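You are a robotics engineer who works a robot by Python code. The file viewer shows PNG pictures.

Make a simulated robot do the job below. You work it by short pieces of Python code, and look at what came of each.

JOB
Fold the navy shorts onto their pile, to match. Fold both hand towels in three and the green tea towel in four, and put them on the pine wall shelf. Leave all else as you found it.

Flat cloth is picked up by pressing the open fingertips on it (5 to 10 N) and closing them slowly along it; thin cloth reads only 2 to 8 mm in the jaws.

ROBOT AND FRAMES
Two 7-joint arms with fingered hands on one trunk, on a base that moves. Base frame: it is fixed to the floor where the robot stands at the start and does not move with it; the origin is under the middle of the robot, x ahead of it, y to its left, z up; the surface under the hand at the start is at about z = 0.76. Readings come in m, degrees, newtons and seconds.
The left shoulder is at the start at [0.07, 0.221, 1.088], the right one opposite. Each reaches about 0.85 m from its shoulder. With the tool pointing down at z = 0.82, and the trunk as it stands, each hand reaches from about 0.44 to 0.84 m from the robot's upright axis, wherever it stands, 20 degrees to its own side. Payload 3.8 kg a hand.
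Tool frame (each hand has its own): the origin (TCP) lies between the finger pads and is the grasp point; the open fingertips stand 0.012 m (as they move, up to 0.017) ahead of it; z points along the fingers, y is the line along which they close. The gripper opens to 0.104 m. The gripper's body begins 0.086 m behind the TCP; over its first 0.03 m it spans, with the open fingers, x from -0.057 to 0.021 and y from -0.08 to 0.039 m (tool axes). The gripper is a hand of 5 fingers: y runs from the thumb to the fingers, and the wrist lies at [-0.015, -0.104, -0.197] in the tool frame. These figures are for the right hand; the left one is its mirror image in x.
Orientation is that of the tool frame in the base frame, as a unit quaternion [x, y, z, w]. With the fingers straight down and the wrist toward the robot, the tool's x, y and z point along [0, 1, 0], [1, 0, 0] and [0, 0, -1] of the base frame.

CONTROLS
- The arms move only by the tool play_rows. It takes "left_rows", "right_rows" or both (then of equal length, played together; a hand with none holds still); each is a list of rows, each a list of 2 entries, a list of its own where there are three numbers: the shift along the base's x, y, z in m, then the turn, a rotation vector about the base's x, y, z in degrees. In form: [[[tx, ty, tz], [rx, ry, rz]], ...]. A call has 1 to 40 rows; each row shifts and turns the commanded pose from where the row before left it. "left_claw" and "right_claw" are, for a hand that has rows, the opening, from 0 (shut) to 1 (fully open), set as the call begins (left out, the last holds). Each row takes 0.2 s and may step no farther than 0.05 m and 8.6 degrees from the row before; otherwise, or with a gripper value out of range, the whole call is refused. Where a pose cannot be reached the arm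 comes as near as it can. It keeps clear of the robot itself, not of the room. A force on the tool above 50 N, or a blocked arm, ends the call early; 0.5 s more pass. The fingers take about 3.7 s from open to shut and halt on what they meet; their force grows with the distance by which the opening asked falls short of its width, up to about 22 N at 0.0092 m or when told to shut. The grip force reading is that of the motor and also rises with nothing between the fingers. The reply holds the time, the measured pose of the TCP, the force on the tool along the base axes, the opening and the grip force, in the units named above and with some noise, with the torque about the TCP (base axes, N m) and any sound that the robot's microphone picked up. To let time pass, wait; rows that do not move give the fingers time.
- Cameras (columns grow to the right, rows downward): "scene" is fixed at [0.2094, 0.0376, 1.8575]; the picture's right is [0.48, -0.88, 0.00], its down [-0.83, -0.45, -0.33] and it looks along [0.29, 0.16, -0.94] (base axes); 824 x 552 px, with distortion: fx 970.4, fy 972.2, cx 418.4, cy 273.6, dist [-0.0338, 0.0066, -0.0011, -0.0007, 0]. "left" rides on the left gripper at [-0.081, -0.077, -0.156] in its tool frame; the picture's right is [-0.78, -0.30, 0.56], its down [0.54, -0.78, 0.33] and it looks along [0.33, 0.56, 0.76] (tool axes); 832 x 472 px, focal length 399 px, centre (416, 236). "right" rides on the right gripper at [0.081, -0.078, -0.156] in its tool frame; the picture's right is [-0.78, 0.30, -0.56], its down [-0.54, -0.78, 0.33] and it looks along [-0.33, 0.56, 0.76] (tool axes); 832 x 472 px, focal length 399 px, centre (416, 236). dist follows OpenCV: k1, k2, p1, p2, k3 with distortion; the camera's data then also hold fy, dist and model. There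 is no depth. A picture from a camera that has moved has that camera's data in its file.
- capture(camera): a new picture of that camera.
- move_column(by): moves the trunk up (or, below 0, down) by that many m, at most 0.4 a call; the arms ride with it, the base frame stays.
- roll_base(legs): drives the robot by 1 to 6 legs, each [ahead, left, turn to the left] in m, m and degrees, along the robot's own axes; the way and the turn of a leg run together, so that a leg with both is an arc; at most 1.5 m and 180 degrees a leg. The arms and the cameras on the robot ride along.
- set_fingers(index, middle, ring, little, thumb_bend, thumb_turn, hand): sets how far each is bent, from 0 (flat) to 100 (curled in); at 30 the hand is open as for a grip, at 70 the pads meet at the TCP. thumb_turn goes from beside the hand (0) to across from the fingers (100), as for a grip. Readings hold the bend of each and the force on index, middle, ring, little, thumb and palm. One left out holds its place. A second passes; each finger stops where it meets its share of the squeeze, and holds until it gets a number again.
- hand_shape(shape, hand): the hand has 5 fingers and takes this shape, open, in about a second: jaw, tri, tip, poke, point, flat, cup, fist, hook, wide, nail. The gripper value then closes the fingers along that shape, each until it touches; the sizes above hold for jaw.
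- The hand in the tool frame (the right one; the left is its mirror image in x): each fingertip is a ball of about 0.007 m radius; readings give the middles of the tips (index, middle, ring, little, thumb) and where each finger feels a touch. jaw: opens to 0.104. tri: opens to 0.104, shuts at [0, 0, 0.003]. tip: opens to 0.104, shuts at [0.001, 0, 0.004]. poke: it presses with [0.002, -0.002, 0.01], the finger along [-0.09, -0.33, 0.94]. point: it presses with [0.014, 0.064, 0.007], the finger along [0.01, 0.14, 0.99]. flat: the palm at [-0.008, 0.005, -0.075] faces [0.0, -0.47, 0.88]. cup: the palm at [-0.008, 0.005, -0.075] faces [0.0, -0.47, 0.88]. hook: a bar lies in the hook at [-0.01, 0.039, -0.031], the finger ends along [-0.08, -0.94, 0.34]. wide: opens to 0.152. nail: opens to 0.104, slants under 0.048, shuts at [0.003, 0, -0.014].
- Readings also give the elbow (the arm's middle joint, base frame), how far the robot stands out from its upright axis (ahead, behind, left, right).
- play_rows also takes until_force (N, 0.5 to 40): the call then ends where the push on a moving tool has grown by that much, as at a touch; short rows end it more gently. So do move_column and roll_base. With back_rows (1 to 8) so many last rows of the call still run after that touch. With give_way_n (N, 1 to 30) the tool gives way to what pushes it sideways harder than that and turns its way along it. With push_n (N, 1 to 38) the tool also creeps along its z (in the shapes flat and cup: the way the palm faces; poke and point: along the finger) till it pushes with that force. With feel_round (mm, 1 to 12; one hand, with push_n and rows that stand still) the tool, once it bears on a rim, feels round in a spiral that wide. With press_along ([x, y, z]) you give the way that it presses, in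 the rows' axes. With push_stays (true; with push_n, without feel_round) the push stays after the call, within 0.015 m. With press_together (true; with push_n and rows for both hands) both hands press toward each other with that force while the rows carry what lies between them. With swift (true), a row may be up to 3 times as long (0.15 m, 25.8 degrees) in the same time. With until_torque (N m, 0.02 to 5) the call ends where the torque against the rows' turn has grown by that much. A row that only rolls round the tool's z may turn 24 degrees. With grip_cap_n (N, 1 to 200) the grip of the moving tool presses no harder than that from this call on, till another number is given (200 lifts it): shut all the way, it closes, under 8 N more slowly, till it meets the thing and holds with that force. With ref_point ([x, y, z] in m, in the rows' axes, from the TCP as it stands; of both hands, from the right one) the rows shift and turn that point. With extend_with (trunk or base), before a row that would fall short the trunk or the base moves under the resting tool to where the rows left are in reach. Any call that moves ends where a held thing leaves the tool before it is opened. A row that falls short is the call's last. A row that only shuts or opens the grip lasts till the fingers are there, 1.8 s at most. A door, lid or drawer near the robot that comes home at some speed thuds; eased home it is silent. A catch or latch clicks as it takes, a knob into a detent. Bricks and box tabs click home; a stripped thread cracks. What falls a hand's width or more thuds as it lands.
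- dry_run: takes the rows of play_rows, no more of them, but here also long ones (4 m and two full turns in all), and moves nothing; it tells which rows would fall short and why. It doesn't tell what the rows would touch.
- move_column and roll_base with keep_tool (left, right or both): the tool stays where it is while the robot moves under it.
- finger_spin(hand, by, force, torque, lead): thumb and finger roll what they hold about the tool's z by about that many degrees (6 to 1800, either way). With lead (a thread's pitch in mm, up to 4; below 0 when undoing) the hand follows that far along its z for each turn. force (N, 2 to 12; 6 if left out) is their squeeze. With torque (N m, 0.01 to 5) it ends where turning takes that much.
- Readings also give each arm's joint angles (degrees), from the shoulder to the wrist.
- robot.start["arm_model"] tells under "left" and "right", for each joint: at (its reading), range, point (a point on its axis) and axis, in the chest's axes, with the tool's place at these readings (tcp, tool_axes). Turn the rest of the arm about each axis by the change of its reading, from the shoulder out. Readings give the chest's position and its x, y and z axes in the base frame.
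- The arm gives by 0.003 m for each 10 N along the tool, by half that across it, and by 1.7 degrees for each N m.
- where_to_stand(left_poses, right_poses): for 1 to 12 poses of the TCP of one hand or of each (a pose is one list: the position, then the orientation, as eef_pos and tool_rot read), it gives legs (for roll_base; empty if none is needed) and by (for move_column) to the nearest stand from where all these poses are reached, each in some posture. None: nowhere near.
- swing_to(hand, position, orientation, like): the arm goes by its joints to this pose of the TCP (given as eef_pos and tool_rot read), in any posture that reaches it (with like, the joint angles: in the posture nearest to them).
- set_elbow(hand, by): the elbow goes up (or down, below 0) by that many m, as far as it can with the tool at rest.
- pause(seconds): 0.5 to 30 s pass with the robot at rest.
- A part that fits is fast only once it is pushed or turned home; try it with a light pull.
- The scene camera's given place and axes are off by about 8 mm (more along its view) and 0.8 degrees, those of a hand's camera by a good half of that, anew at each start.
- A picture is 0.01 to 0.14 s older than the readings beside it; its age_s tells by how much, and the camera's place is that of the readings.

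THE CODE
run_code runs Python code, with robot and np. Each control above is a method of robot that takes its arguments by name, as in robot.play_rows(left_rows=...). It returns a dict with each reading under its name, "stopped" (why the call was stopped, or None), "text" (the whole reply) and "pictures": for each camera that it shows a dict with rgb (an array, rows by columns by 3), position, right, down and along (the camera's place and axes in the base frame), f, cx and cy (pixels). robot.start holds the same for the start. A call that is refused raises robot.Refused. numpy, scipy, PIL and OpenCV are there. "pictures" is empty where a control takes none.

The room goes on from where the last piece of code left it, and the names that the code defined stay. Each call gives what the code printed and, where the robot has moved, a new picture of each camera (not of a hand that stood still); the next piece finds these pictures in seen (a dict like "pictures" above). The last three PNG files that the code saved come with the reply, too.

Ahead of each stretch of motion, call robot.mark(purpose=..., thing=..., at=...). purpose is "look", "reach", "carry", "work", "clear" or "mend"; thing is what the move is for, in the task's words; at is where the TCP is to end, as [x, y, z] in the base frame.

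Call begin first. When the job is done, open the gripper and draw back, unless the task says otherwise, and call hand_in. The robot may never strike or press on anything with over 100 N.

Request:
begin()

```text
The code runs in /workdir/runs/start0.
clock: 0.0
left_eef_pos: [0.413, 0.2837, 0.889]
left_tool_rot: [0.705, 0.709, -0.003, 0.001]
left_wrist_force: [0.0, 0.0, 0.0]
left_wrist_torque: [0.0, 0.0, 0.0]
left_finger_gap: 0.1037
left_gripper_force: 0.1
left_shape: jaw
left_bend: [30.0, 30.0, 30.0, 30.0, 30.0, 97.0]
left_finger forces: [0.0, 0.0, 0.0, 0.0, 0.0, 0.0]
left_fingertips: [[-0.0063, 0.0581, 0.0033], [0.0104, 0.0594, 0.0038], [0.0283, 0.0603, 0.0003], [0.0425, 0.0563, -0.0182], [-0.0002, -0.0592, 0.0021]]
left_joint angles: [12.2, 34.4, 15.0, 143.8, 37.8, -105.1, 20.3]
left_elbow: [0.099, 0.3919, 0.8512]
right_eef_pos: [0.5895, -0.0909, 0.9769]
right_tool_rot: [0.706, 0.708, 0.001, 0.004]
right_wrist_force: [0.0, 0.0, 0.0]
right_wrist_torque: [0.0, 0.0, 0.0]
right_finger_gap: 0.1037
right_gripper_force: 0.1
right_shape: jaw
right_bend: [30.0, 30.0, 30.0, 30.0, 30.0, 97.0]
right_finger forces: [0.0, 0.0, 0.0, 0.1, 0.1, 0.1]
right_fingertips: [[0.0061, 0.0582, 0.0032], [-0.0115, 0.0596, 0.0042], [-0.028, 0.059, 0.0001], [-0.0433, 0.0565, -0.0189], [0.0001, -0.0588, 0.0022]]
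right_joint angles: [77.9, 26.6, -45.9, 101.9, 39.0, -102.0, 47.1]
right_elbow: [0.325, -0.3331, 0.9949]
trunk travel left (down, up): [-0.172, 0.285]
robot x, y, heading: [-0.0035, -0.0002, 0.2]
stands out: [0.66, 0.32, 0.47, 0.41]
chest position: [0.0312, 0.0001, 1.096]
chest axes: [[0.9775, 0.0, -0.2107], [0.0, 1.0, 0.0], [0.2107, 0.0, 0.9775]]
at 0 s; pictures: scene, right, left
```

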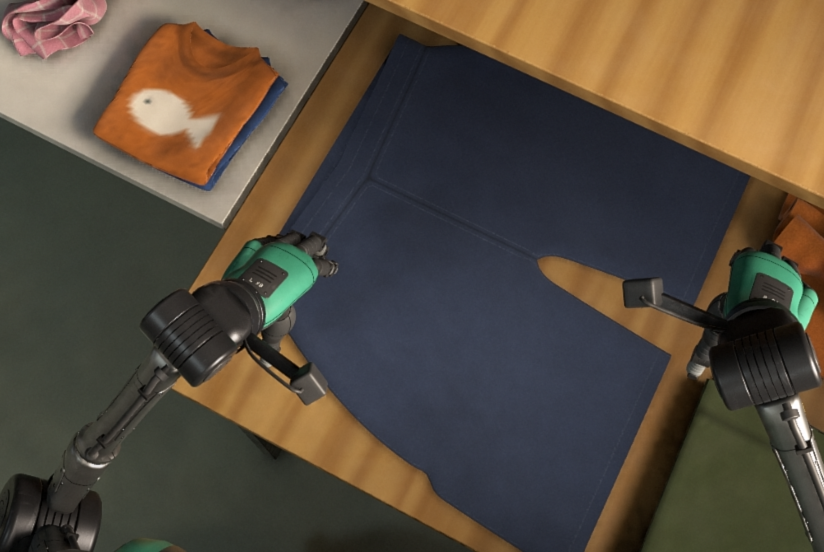

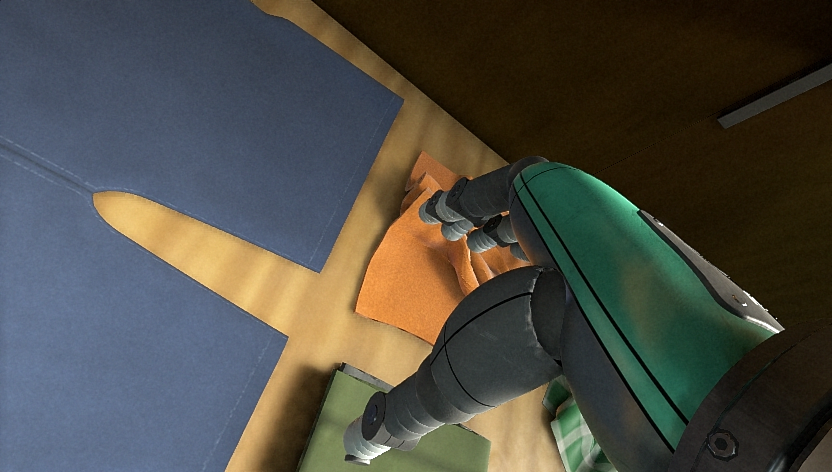

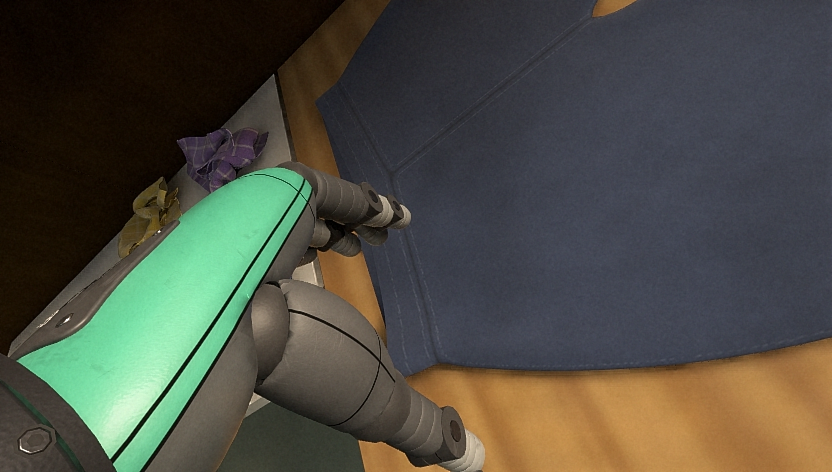

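```python
import numpy as np, cv2
from PIL import Image
s=robot.start
print(s.keys())
for k,v in s.items():
    if k not in('pictures','text'): print(k,v)
for c,p in s['pictures'].items():
    print(c,{k:v for k,v in p.items() if k!='rgb'})
    Image.fromarray(p['rgb']).save(f'start_{c}.png')
print([m for m in dir(robot) if not m.startswith('_')])
```

```text
dict_keys(['stopped', 'text', 'clock', 'left_eef_pos', 'left_tool_rot', 'left_wrist_force', 'left_wrist_torque', 'left_finger_gap', 'left_gripper_force', 'left_shape', 'left_bend', 'left_finger forces', 'left_fingertips', 'left_joint angles', 'left_elbow', 'right_eef_pos', 'right_tool_rot', 'right_wrist_force', 'right_wrist_torque', 'right_finger_gap', 'right_gripper_force', 'right_shape', 'right_bend', 'right_finger forces', 'right_fingertips', 'right_joint angles', 'right_elbow', 'trunk travel left (down, up)', 'robot x, y, heading', 'stands out', 'chest position', 'chest axes', 'pictures', 'arm_model'])
stopped None
clock 0.0
left_eef_pos [0.413, 0.2837, 0.889]
left_tool_rot [0.705, 0.709, -0.003, 0.001]
left_wrist_force [0.0, 0.0, 0.0]
left_wrist_torque [0.0, 0.0, 0.0]
left_finger_gap 0.1037
left_gripper_force 0.1
left_shape jaw
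left_bend [30.0, 30.0, 30.0, 30.0, 30.0, 97.0]
left_finger forces [0.0, 0.0, 0.0, 0.0, 0.0, 0.0]
left_fingertips [[-0.0063, 0.0581, 0.0033], [0.0104, 0.0594, 0.0038], [0.0283, 0.0603, 0.0003], [0.0425, 0.0563, -0.0182], [-0.0002, -0.0592, 0.0021]]
left_joint angles [12.2, 34.4, 15.0, 143.8, 37.8, -105.1, 20.3]
left_elbow [0.099, 0.3919, 0.8512]
right_eef_pos [0.5895, -0.0909, 0.9769]
right_tool_rot [0.706, 0.708, 0.001, 0.004]
right_wrist_force [0.0, 0.0, 0.0]
right_wrist_torque [0.0, 0.0, 0.0]
right_finger_gap 0.1037
right_gripper_force 0.1
right_shape jaw
right_bend [30.0, 30.0, 30.0, 30.0, 30.0, 97.0]
right_finger forces [0.0, 0.0, 0.0, 0.1, 0.1, 0.1]
right_fingertips [[0.0061, 0.0582, 0.0032], [-0.0115, 0.0596, 0.0042], [-0.028, 0.059, 0.0001], [-0.0433, 0.0565, -0.0189], [0.0001, -0.0588, 0.0022]]
right_joint angles [77.9, 26.6, -45.9, 101.9, 39.0, -102.0, 47.1]
right_elbow [0.325, -0.3331, 0.9949]
trunk travel left (down, up) [-0.172, 0.285]
robot x, y, heading [-0.0035, -0.0002, 0.2]
stands out [0.66, 0.32, 0.47, 0.41]
chest position [0.0312, 0.0001, 1.096]
chest axes [[0.9775, 0.0, -0.2107], [0.0, 1.0, 0.0], [0.2107, 0.0, 0.9775]]
arm_model {'left': {'at': [12.21, 34.38, 14.98, 143.77, 37.84, -105.14, 20.35], 'range': [[-66.0, 170.0], [-23.0, 147.0], [-147.0, 147.0], [2.0, 144.0], [-164.0, 164.0], [-115.0, 115.0], [-172.0, 172.0]], 'point': [[0.0397, 0.152, 0.0002], [0.0397, 0.221, 0.0002], [0.055, 0.2705, -0.0704], [0.1177, 0.3923, -0.2251], [0.1844, 0.3727, -0.1411], [0.2734, 0.2992, 0.0498], [0.3148, 0.2992, 0.0137]], 'axis': [[0.0, -1.0, 0.0], [0.9773, 0.0, 0.2117], [-0.1747, -0.5647, 0.8066], [0.3681, -0.7973, -0.4784], [-0.3989, 0.3294, -0.8558], [-0.2246, -0.9399, -0.2571], [-0.754, 0.0005, 0.6569]], 'slides': [False, False, False, False, False, False, False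], 'tcp': [0.4164, 0.2838, -0.1215], 'tool_axes': [[-0.004, 1.0, -0.0054], [0.9784, 0.0051, 0.2069], [0.2069, -0.0044, -0.9784]]}, 'right': {'at': [77.89, 26.62, -45.86, 101.87, 39.01, -102.01, 47.12], 'range': [[-66.0, 170.0], [-23.0, 147.0], [-147.0, 147.0], [2.0, 144.0], [-164.0, 164.0], [-115.0, 115.0], [-172.0, 172.0]], 'point': [[0.0397, -0.1521, 0.0002], [0.0397, -0.2212, 0.0002], [0.1162, -0.2604, -0.0162], [0.3086, -0.333, -0.0364], [0.3651, -0.2665, 0.029], [0.4254, -0.1059, 0.1715], [0.4673, -0.1059, 0.1359]], 'axis': [[0.0, -1.0, 0.0], [-0.2096, 0.0, -0.9778], [0.8742, -0.448, -0.1874], [-0.1547, -0.6227, 0.767], [0.2707, 0.7199, 0.6391], [0.4778, -0.6768, 0.5601], [0.7611, 0.0005, -0.6486]], 'slides': [False, False, False, False, False, False, False], 'tcp': [0.5702, -0.091, 0.0017], 'tool_axes': [[-0.0037, 1.0, -0.0035], [0.9761, 0.0043, 0.2175], [0.2175, -0.0026, -0.9761]]}}
scene {'position': array([0.2094, 0.0376, 1.8575]), 'right': array([ 0.4807, -0.8769,  0.    ]), 'down': array([-0.8285, -0.4542, -0.3276]), 'along': array([ 0.2873,  0.1575, -0.9448]), 'f': 970.4, 'cx': 418.4, 'cy': 273.6, 'fy': 972.2, 'dist': array([-0.0338,  0.0066, -0.0011, -0.0007,  0.    ]), 'model': 'radial', 'age_s': 0.067}
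right {'position': array([ 0.5109, -0.0092,  1.1317]), 'right': array([ 0.2949, -0.7733,  0.5612]), 'down': array([-0.772, -0.539, -0.337]), 'along': array([ 0.5632, -0.3339, -0.7559]), 'f': 399.0, 'cx': 416.0, 'cy': 236.0, 'age_s': 0.028}
left {'position': array([0.337 , 0.2027, 1.045 ]), 'right': array([-0.2939, -0.78  , -0.5524]), 'down': array([-0.7805,  0.5294, -0.3323]), 'along': array([ 0.5517,  0.3335, -0.7645]), 'f': 399.0, 'cx': 416.0, 'cy': 236.0, 'age_s': 0.044}
['Refused', 'start']
at 0 s; pictures: start_scene.png, start_right.png, start_left.png
```

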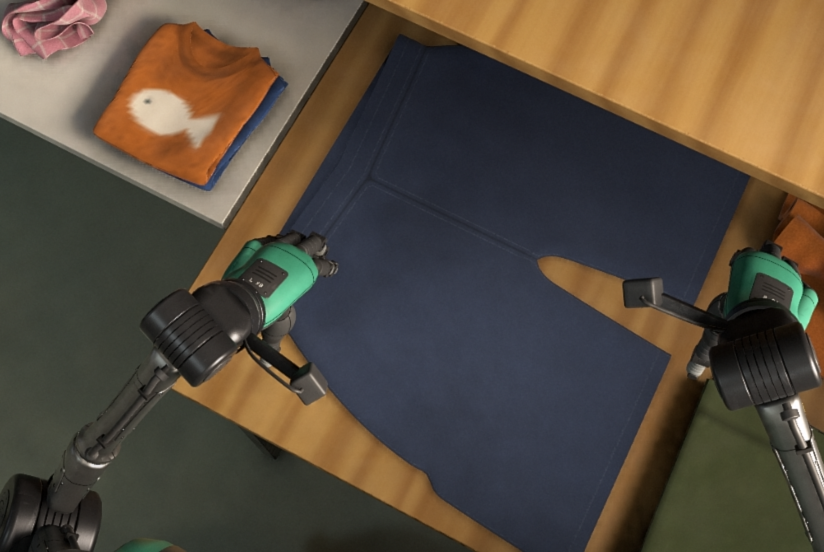

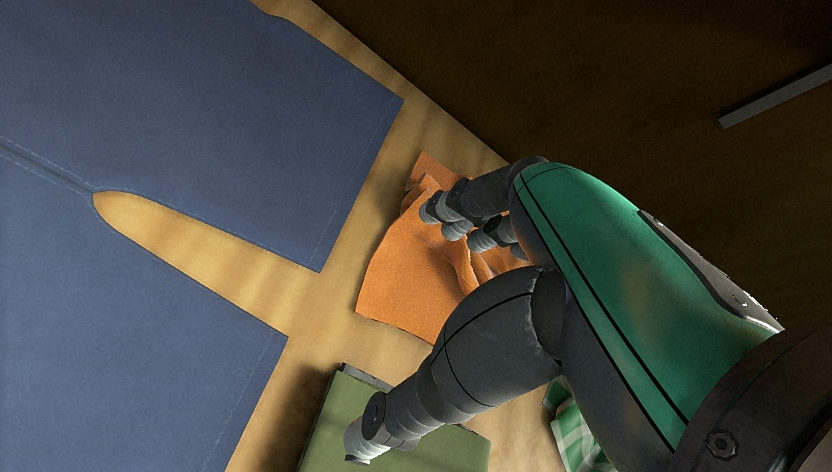

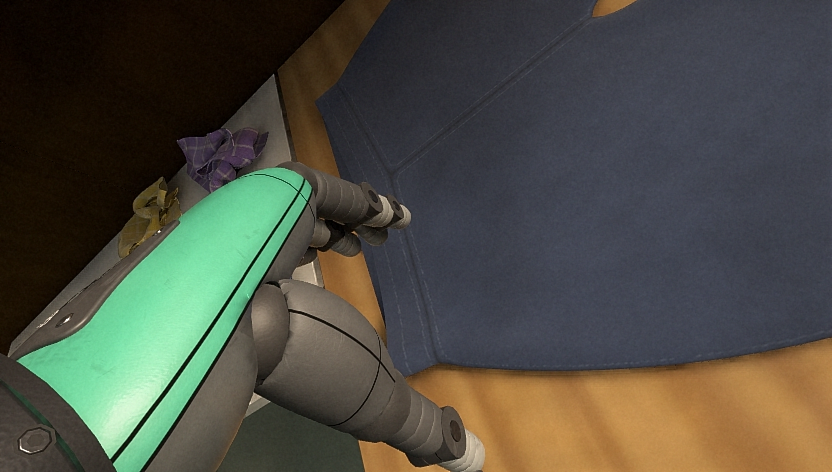

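```python
from scipy.spatial.transform import Rotation as Rot
def camR(p): 
    R=np.array([p['right'],p['down'],p['along']],float)
    return R
def proj(p,P):
    P=np.asarray(P,float); sh=P.shape[:-1]; P=P.reshape(-1,3)
    c=(P-np.array(p['position']))@camR(p).T
    z=np.where(c[:,2]>1e-6,c[:,2],np.nan)
    x=c[:,0]/z;y=c[:,1]/z
    if 'dist' in p and p['dist'] is not None:
        k1,k2,p1,p2,k3=p['dist']; r2=x*x+y*y
        r2c=np.minimum(r2,2.0)
        rad=1+k1*r2c+k2*r2c**2+k3*r2c**3
        x,y=x*rad+2*p1*x*y+p2*(r2+2*x*x), y*rad+p1*(r2+2*y*y)+2*p2*x*y
    fy=p.get('fy',p['f'])
    return np.stack([p['f']*x+p['cx'],fy*y+p['cy']],-1).reshape(sh+(2,))
def ray(p,u,v):
    fy=p.get('fy',p['f'])
    if 'dist' in p and p['dist'] is not None:
        K=np.array([[p['f'],0,p['cx']],[0,fy,p['cy']],[0,0,1.]])
        x,y=cv2.undistortPoints(np.array([[[u,v]]],float),K,np.array(p['dist'],float))[0,0]
    else: x,y=(u-p['cx'])/p['f'],(v-p['cy'])/fy
    d=np.array([x,y,1.])@camR(p); return d/np.linalg.norm(d)
def bp(p,u,v,z=0.76):
    d=ray(p,u,v); o=np.array(p['position'],float); return o+d*(z-o[2])/d[2]
def tri(obs):
    A=np.zeros((3,3));b=np.zeros(3)
    for p,u,v in obs:
        d=ray(p,u,v);M=np.eye(3)-np.outer(d,d);A+=M;b+=M@np.array(p['position'])
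    X=np.linalg.solve(A,b)
    return X,[np.round(proj(p,X)-[u,v],1) for p,u,v in obs]
def ortho(p,xr=(0.2,1.1),yr=(-0.7,0.7),z=0.76,res=0.00125,grid=0.1,gamma=1.0):
    # up = +x, left = +y
    xs=np.arange(xr[1],xr[0],-res); ys=np.arange(yr[1],yr[0],-res)
    X,Y=np.meshgrid(xs,ys,indexing='ij')
    uv=proj(p,np.stack([X,Y,np.full_like(X,z)],-1)); uv=np.nan_to_num(uv,nan=-10).astype(np.float32)
    rgb=np.ascontiguousarray(p['rgb'])
    if gamma!=1: rgb=(255*(rgb/255.)**gamma).astype(np.uint8)
    im=cv2.remap(rgb,uv[...,0],uv[...,1],cv2.INTER_LINEAR)
    if grid:
        ov=im.copy()
        for x in np.arange(np.ceil(xr[0]/grid)*grid,xr[1],grid):
            r=int(round((xr[1]-x)/res)); cv2.line(ov,(0,r),(im.shape[1],r),(255,255,255),1)
        for y in np.arange(np.ceil(yr[0]/grid)*grid,yr[1],grid):
            c=int(round((yr[1]-y)/res)); cv2.line(ov,(c,0),(c,im.shape[0]),(255,255,255),1)
        im=cv2.addWeighted(ov,0.3,im,0.7,0)
        for x in np.arange(np.ceil(xr[0]/grid)*grid,xr[1],grid):
            r=int(round((xr[1]-x)/res)); cv2.putText(im,f'{x:.2f}',(2,r-2),0,0.4,(255,255,0),1)
        for y in np.arange(np.ceil(yr[0]/grid)*grid,yr[1],grid):
            c=int(round((yr[1]-y)/res)); cv2.putText(im,f'{y:.2f}',(c+2,12),0,0.4,(255,255,0),1)
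    return im
def save(im,n): Image.fromarray(im).save(n)
P0=s['pictures']
for c in P0: save(ortho(P0[c],xr=(0.1,1.2),yr=(-0.8,0.9),res=0.0015,gamma=0.7),f'o_{c}.png')
```

```text
at 0 s; pictures: o_scene.png, o_right.png, o_left.png
```

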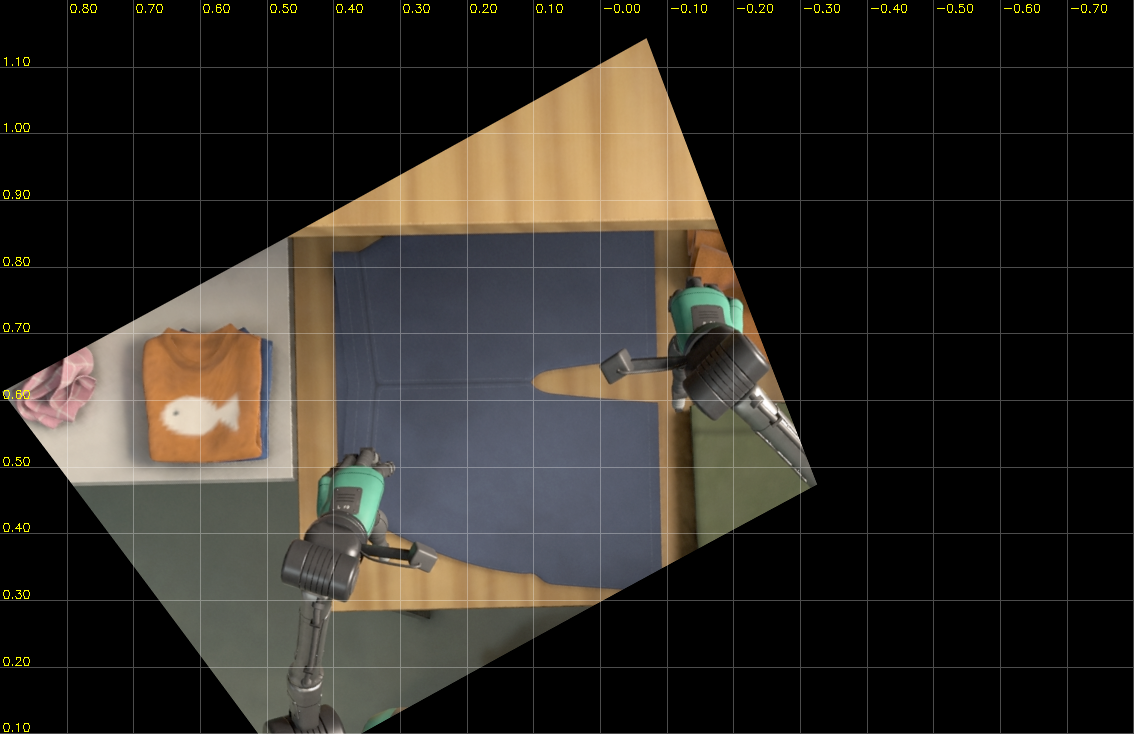

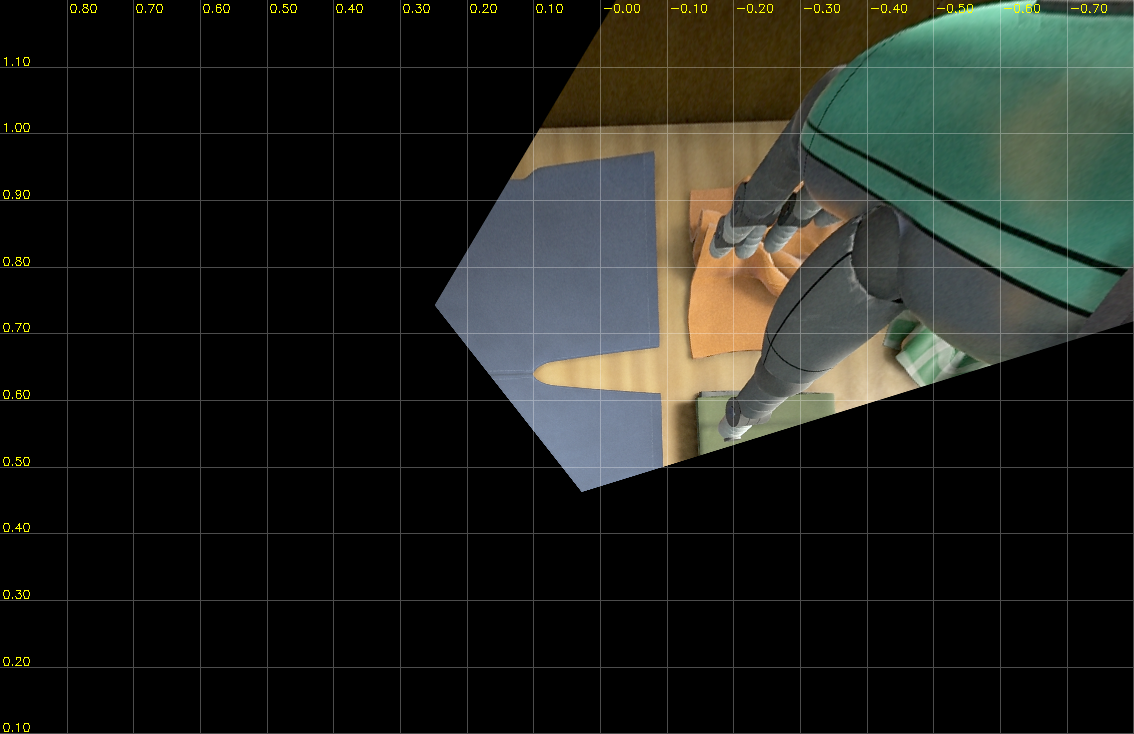

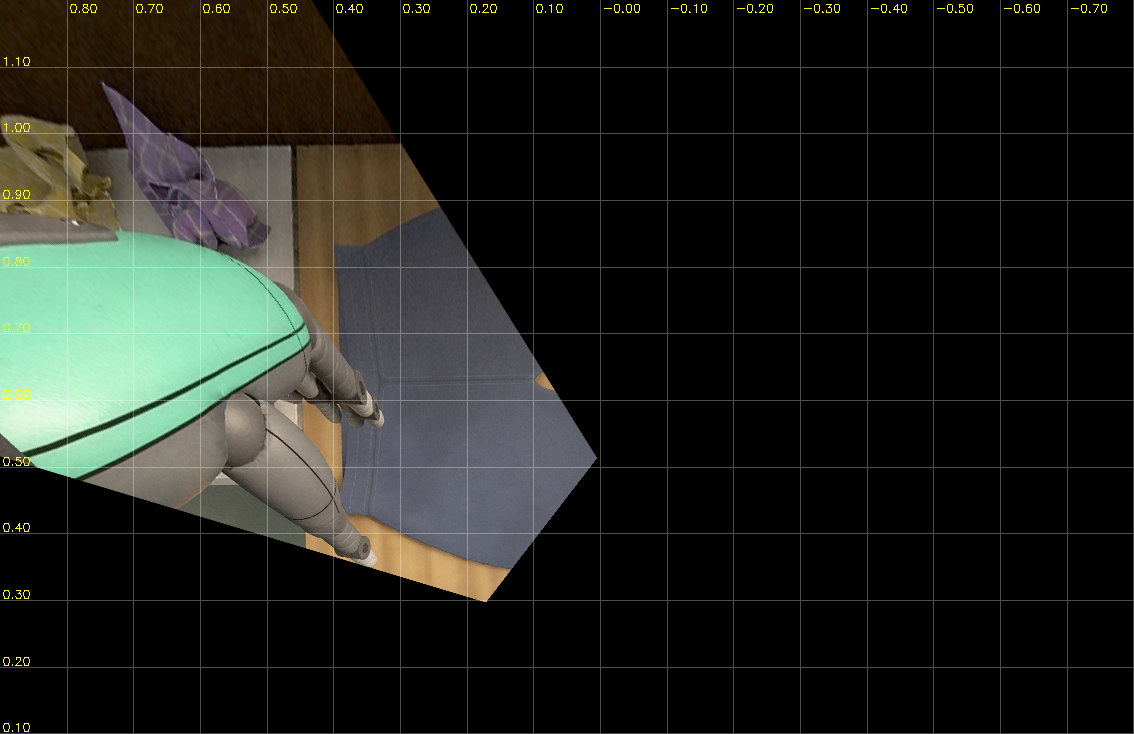

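```python
def gam(rgb,g=0.5,sc=1.5):
    im=(255*(rgb/255.)**g).astype(np.uint8)
    return cv2.resize(im,None,fx=sc,fy=sc,interpolation=cv2.INTER_CUBIC)
for c in P0: save(gam(P0[c]['rgb']),f'g_{c}.png')
def bpx(p,u,v,x):
    d=ray(p,u,v); o=np.array(p['position'],float); return o+d*(x-o[0])/d[0]
for uv in [(720,123),(831,72)]:
    print([np.round(bpx(P0['right'],*uv,x),3) for x in (1.01,0.9,0.8)])
print('crotch',tri([(P0['scene'],538,262),(P0['right'],93,197),(P0['left'],592,16)]))
print('hem',tri([(P0['scene'],671,355),(P0['right'],289,337)]))
print('waist far',tri([(P0['scene'],399,35),(P0['left'],316,102)]))
print('waist mid',tri([(P0['scene'],371,178),(P0['left'],392,174)]))
print('pile',tri([(P0['scene'],710,381),(P0['right'],337,370)]))
```

```text
[array([ 1.01 , -0.391,  1.016]), array([ 0.9  , -0.307,  1.042]), array([ 0.8  , -0.23 ,  1.065])]
[array([ 1.01 , -0.395,  1.118]), array([ 0.9  , -0.31 ,  1.121]), array([ 0.8  , -0.232,  1.123])]
crotch (array([0.63096367, 0.09968247, 0.76051052]), [array([ 3.5, -3.5]), array([-6. ,  5.4]), array([-1.4,  1.1])])
hem (array([ 0.6145322 , -0.09417044,  0.7255927 ]), [array([ 5. , -2.4]), array([-6.4,  3. ])])
waist far (array([0.81760284, 0.39626043, 0.76637499]), [array([2.4, 0.6]), array([-1.7,  1.6])])
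waist mid (array([0.62436012, 0.32930464, 0.76200781]), [array([1.9, 0.5]), array([-1.7,  1.5])])
pile (array([ 0.59643528, -0.14157987,  0.76256251]), [array([ 5.1, -4. ]), array([-6.5,  5.4])])
at 0 s; pictures: g_scene.png, g_right.png, g_left.png
```

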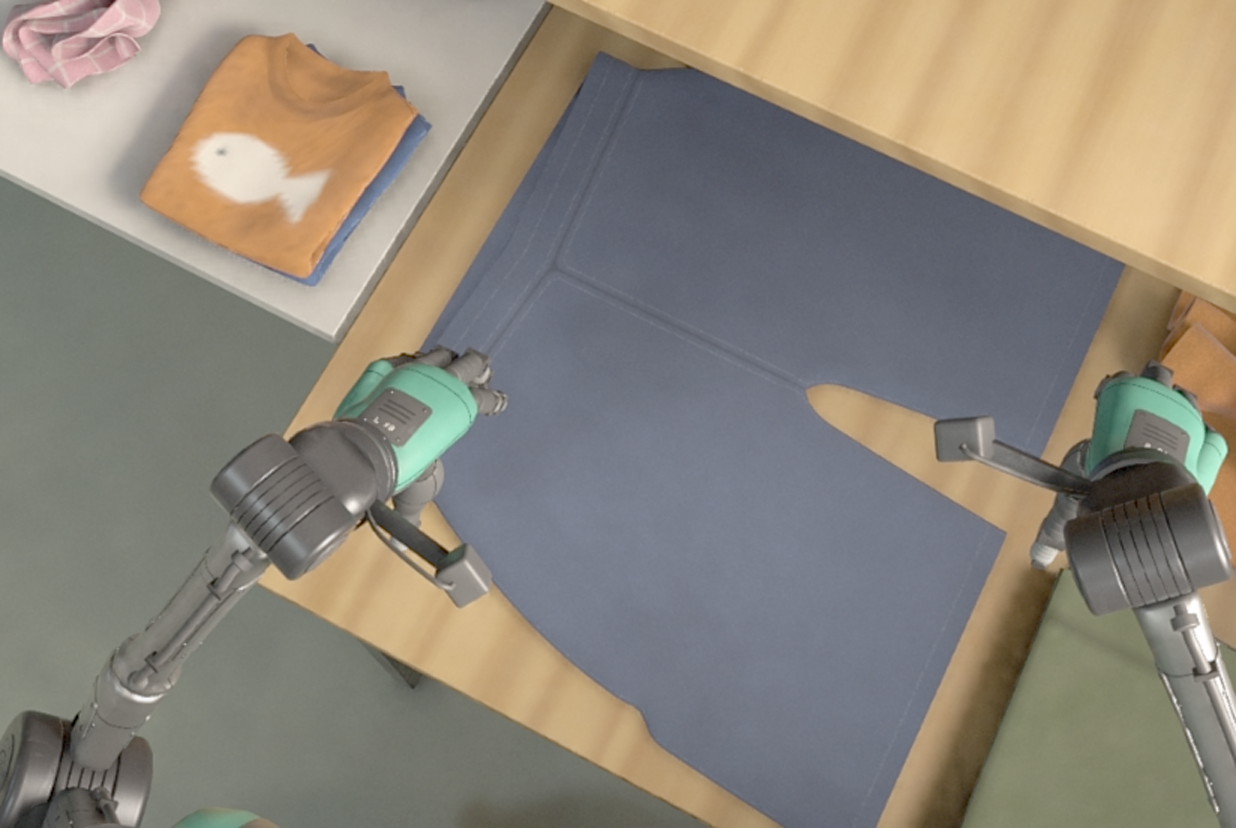

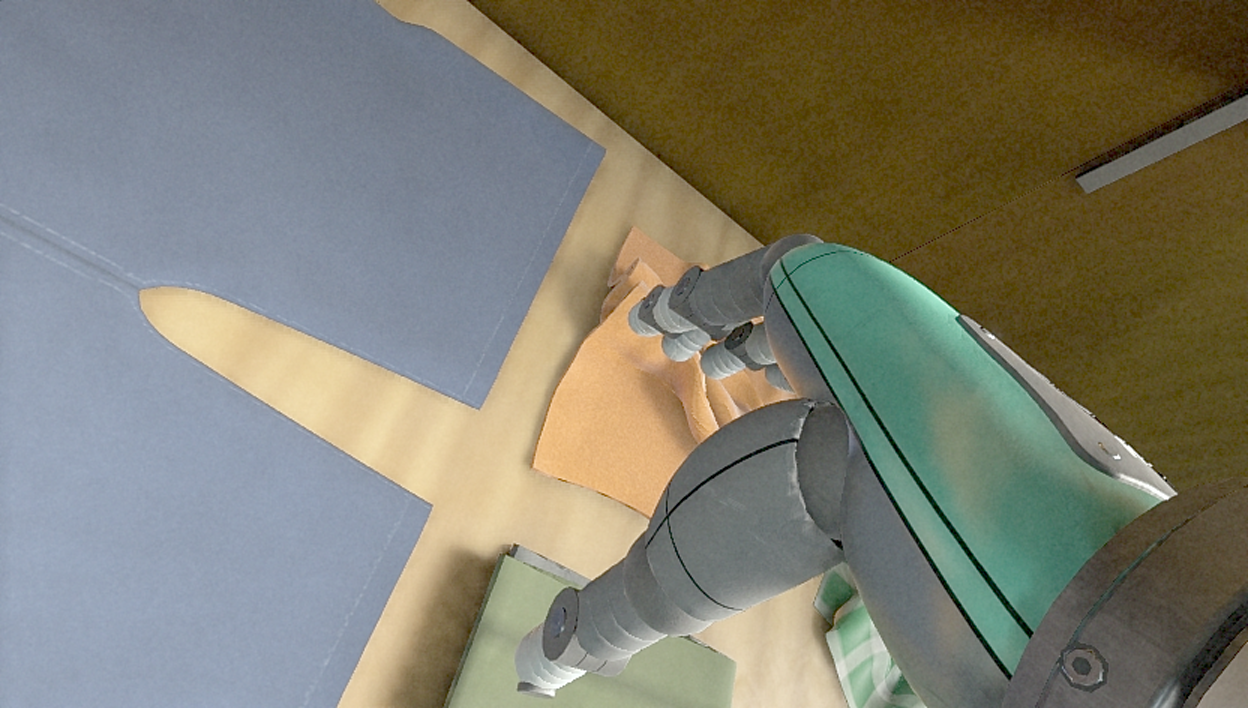

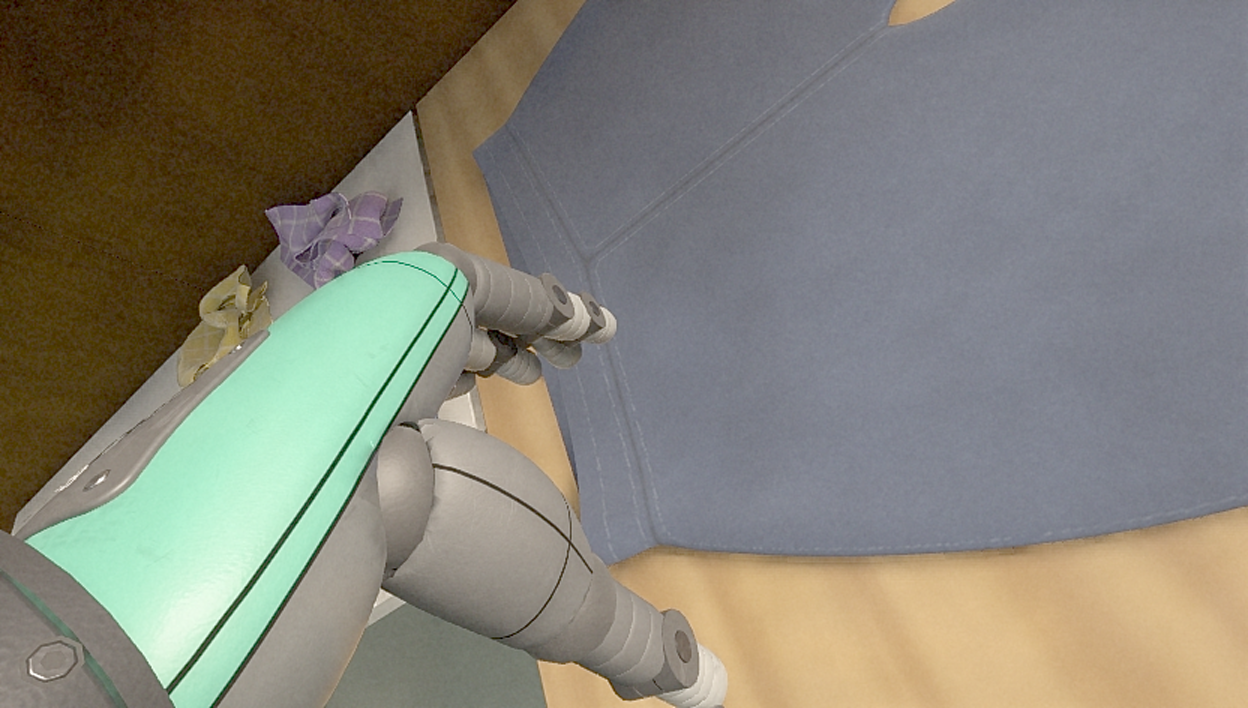

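```python
R0=Rot.from_matrix(np.array([[0,1,0],[1,0,0],[0,0,-1.]]).T)
def ori(yaw=0,pitch=0,roll=0):
    # yaw about z (left +); pitch: + tilts fingers forward (toward tool y); roll: + tilts fingertips to the left
    return Rot.from_euler('z',yaw,degrees=True)*Rot.from_euler('x',roll,degrees=True)*Rot.from_euler('y',-pitch,degrees=True)*R0
ST={'r':s}
def pose(h,r=None):
    r=r or ST['r']; return np.array(r[h+'_eef_pos'],float),Rot.from_quat(r[h+'_tool_rot'])
CAM={}
for h in('left','right'):
    p,R=pose(h); c=P0[h]
    CAM[h]=(R.inv().apply(c['position']-p),R.inv().apply(camR(c)))
print(CAM)
def vcam(h,p,R):
    o,A=CAM[h]; A=R.apply(A)
    return dict(position=np.array(p)+R.apply(o),right=A[0],down=A[1],along=A[2],f=399.,cx=416.,cy=236.)
mR=np.full((472,832,3),255,np.uint8)
cv2.fillPoly(mR,[np.array([(415,205),(460,175),(540,153),(600,175),(780,325),(831,320),(831,471),(605,471),(560,378),(420,445),(350,468),(340,440),(430,345),(465,295),(520,265),(440,242)])],(80,0,0))
mL=mR[:,::-1].copy()
def cover(h,p,R,z=0.76,xr=(0.1,1.1),yr=(-1.3,0.5),res=0.004):
    c=vcam(h,p,R); c['rgb']=mR if h=='right' else mL
    return ortho(c,xr=xr,yr=yr,z=z,res=res,grid=0.2)
c=[('right',(0.42,-0.35,1.02),ori(-35)),('right',(0.42,-0.45,1.05),ori(-45,10)),('right',(0.40,-0.45,1.08),ori(-50,20)),('right',(0.40,-0.55,1.08),ori(-30,10)),('right',(0.40,-0.35,1.10),ori(-60,20)),('right',(0.45,-0.45,1.10),ori(-30,15,-25))]
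ims=[cover(*a) for a in c]
save(np.vstack([np.hstack(ims[0:2]),np.hstack(ims[2:4]),np.hstack(ims[4:6])]),'cov.png')
```

```text
{'left': (array([-0.08144816, -0.07689989, -0.15532419]), array([[-0.77518907, -0.29672934,  0.55763481],
       [ 0.53568243, -0.77654816,  0.33148937],
       [ 0.33468273,  0.55574796,  0.7610434 ]])), 'right': (array([ 0.08126171, -0.07727156, -0.15569692]), array([[-0.77650663,  0.29665777, -0.55582008],
       [-0.53538741, -0.77589166,  0.33380601],
       [-0.33226539,  0.55689293,  0.76127409]]))}
at 0 s; pictures: cov.png
```

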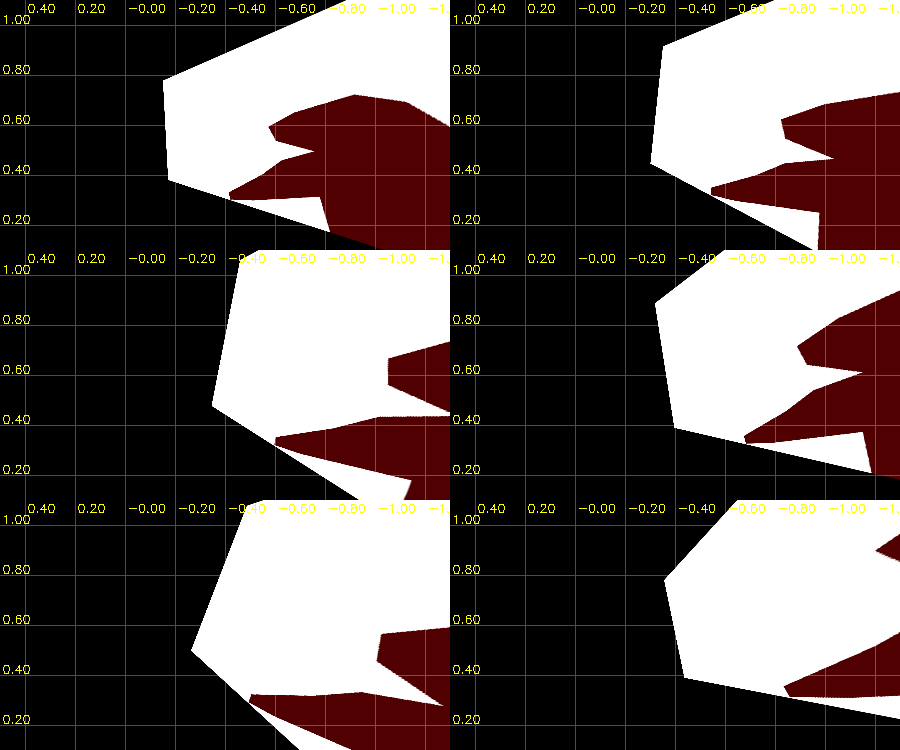

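```python
from scipy.spatial.transform import Slerp
from scipy.interpolate import PchipInterpolator
def upd(r):
    if 'left_eef_pos' in r or 'right_eef_pos' in r:
        d=dict(ST['r']); d.update(r); ST['r']=d
    return r
def brief(r,hs=('left','right')):
    out=f"t={r.get('clock')} stopped={r.get('stopped')}"
    for h in hs:
        if h+'_eef_pos' in r:
            R=Rot.from_quat(r[h+'_tool_rot'])*R0.inv(); e=R.as_euler('ZXY',degrees=True)
            out+=f"\n {h[0]}: p={r[h+'_eef_pos']} ypr=({e[0]:.0f},{-e[2]:.0f},{e[1]:.0f}) F={r[h+'_wrist_force']} gap={r[h+'_finger_gap']} g={r[h+'_gripper_force']} ff={r[h+'_finger forces']} el={r[h+'_elbow']}"
    print(out)
def path(h,wps,start=None):
    # returns function of u in [0,1] through waypoints [(p,R)], and per-segment costs
    p0,Q0=start or pose(h); ps=[p0];Rs=[Q0]
    for p,R in wps:
        ps.append(np.array(ps[-1] if p is None else p,float)); Rs.append(Rs[-1] if R is None else R)
    return np.array(ps),Rs
def mkrows(paths,v=0.04,w=7.0,n=None,ease=True,smooth=True):
    # paths: dict hand->(ps,Rs), same number of waypoints
    K=len(next(iter(paths.values()))[0]); cost=np.zeros(K-1)
    for ps,Rs in paths.values():
        for i in range(K-1):
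            cost[i]=max(cost[i],np.linalg.norm(ps[i+1]-ps[i])/v,np.degrees((Rs[i+1]*Rs[i].inv()).magnitude())/w,1e-3)
    T=np.r_[0,np.cumsum(cost)]
    N=n or max(1,int(np.ceil(T[-1]+(1 if ease and T[-1]>1.5 else 0))))
    while True:
        wts=np.ones(N)
        if ease and N>=3: wts[0]=0.55;wts[-1]=0.45
        u=np.r_[0,np.cumsum(wts)]/wts.sum()*T[-1]; u[-1]=T[-1]
        out={};ok=True
        for h,(ps,Rs) in paths.items():
            if smooth and K>2: P=PchipInterpolator(T,ps)(u)
            else: P=np.stack([np.interp(u,T,ps[:,k]) for k in range(3)],1)
            Q=Slerp(T,Rot.concatenate(Rs))(u)
            rows=[[(P[i+1]-P[i]).tolist(),np.degrees((Q[i+1]*Q[i].inv()).as_rotvec()).tolist()] for i in range(N)]
            if max(np.linalg.norm(a) for a,b in rows)>0.0495 or max(np.linalg.norm(b) for a,b in rows)>8.5: ok=False
            out[h+'_rows']=rows
        if ok: return out
        N+=1
def plan(left=None,right=None,**k):
    paths={}
    if left is not None: paths['left']=path('left',left)
    if right is not None: paths['right']=path('right',right)
    return mkrows(paths,**k)
def dry(left=None,right=None,**k):
    rows=plan(left,right,**k)
    r=robot.dry_run(**{a:b[:40] for a,b in rows.items()}); print(len(next(iter(rows.values()))),'rows:',r['text']); return r
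def go(left=None,right=None,v=0.04,w=7.0,n=None,ease=True,smooth=True,hold=0,quiet=False,**kw):
    rows=plan(left,right,v=v,w=w,n=n,ease=ease,smooth=smooth)
    for a in rows: rows[a]+= [[[0,0,0],[0,0,0]]]*hold
    N=len(next(iter(rows.values())))
    for i in range(0,N,40):
        r=upd(robot.play_rows(**{a:b[i:i+40] for a,b in rows.items()},**kw))
        if r['stopped']: break
    if not quiet: brief(r,[a[:-5] for a in rows])
    return r
LOG=[]
def cap(c):
    p=robot.capture(camera=c)['pictures'][c]; LOG.append((c,p)); return p
tgt=(0.39,-0.27,1.05)
dry(right=[(tgt,ori(-52,8))])
robot.mark(purpose='look',thing='shorts pile, towels and wall shelf',at=list(tgt))
r=go(right=[(tgt,ori(-52,8))])
print(r['text'])
```

```text
9 rows: every row is in reach
right fingertips at the last pose, as now bent (base frame): [[0.43, -0.312, 1.055], [0.418, -0.323, 1.054], [0.404, -0.333, 1.058], [0.389, -0.339, 1.077], [0.354, -0.224, 1.04]]
t=2.4 stopped=None
 r: p=[0.3897, -0.2706, 1.0488] ypr=(-52,8,0) F=[0.1, 0.1, -0.3] gap=0.1037 g=0.1 ff=[0.0, 0.0, 0.0, 0.0, 0.0, 0.0] el=[0.1669, -0.4778, 1.193]
clock: 2.4
left_eef_pos: [0.4128, 0.2836, 0.8891]
left_tool_rot: [0.705, 0.709, -0.004, 0.0]
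left_wrist_force: [0.2, 0.3, 0.2]
left_wrist_torque: [-0.04, 0.05, -0.03]
left_finger_gap: 0.1037
left_gripper_force: 0.1
left_shape: jaw
left_bend: [30.0, 30.0, 30.0, 30.0, 30.0, 97.0]
left_finger forces: [0.0, 0.1, 0.1, 0.1, 0.0, 0.1]
left_fingertips: [[-0.0063, 0.0581, 0.0033], [0.0104, 0.0594, 0.0038], [0.0283, 0.0603, 0.0003], [0.0425, 0.0563, -0.0182], [-0.0002, -0.0592, 0.0021]]
left_joint angles: [12.2, 34.2, 14.9, 143.7, 37.7, -105.2, 20.2]
left_elbow: [0.099, 0.3919, 0.8512]
right_eef_pos: [0.3897, -0.2706, 1.0488]
right_tool_rot: [0.943, 0.326, 0.023, 0.065]
right_wrist_force: [0.1, 0.1, -0.3]
right_wrist_torque: [-0.03, 0.0, -0.03]
right_finger_gap: 0.1037
right_gripper_force: 0.1
right_shape: jaw
right_bend: [30.0, 30.0, 30.0, 30.0, 30.0, 97.0]
right_finger forces: [0.0, 0.0, 0.0, 0.0, 0.0, 0.0]
right_fingertips: [[0.0061, 0.0582, 0.0032], [-0.0115, 0.0596, 0.0042], [-0.028, 0.059, 0.0001], [-0.0433, 0.0565, -0.0189], [0.0001, -0.0588, 0.0022]]
right_joint angles: [153.3, 66.4, -109.3, 139.7, 82.9, -115.2, 112.1]
right_elbow: [0.1669, -0.4778, 1.193]
right joints allow a turn about the tool's z of: [70.0, -20.0]
trunk travel left (down, up): [-0.172, 0.285]
robot x, y, heading: [-0.0035, -0.0002, 0.2]
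stands out: [0.49, 0.32, 0.47, 0.54]
chest position: [0.0309, 0.0, 1.0964]
chest axes: [[0.9777, 0.0, -0.21], [0.0, 1.0, 0.0], [0.21, 0.0, 0.9777]]
at 2 s; pictures: scene, right
```

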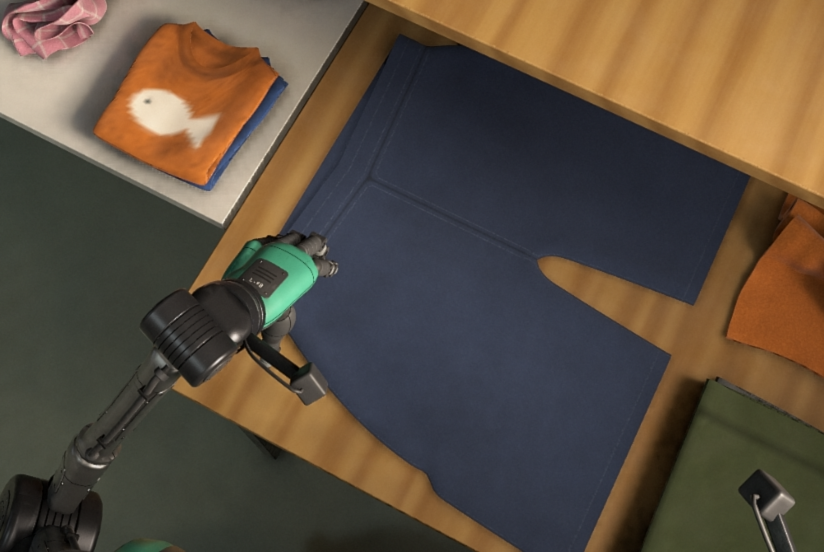

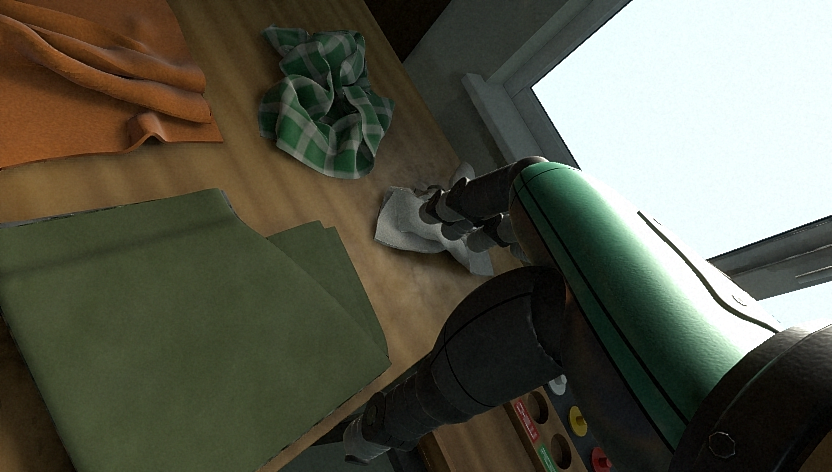

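```python
L1=dict(seen)
save(gam(seen['right']['rgb'],0.6,1.8),'a.png')
save(ortho(seen['right'],xr=(0.15,1.1),yr=(-1.1,0.0),res=0.001,gamma=0.65,z=0.76),'b.png')
save(ortho(seen['scene'],xr=(0.2,1.0),yr=(-0.4,0.5),res=0.001,gamma=0.65,z=0.76),'c.png')
```

```text
at 2 s; pictures: a.png, b.png, c.png
```

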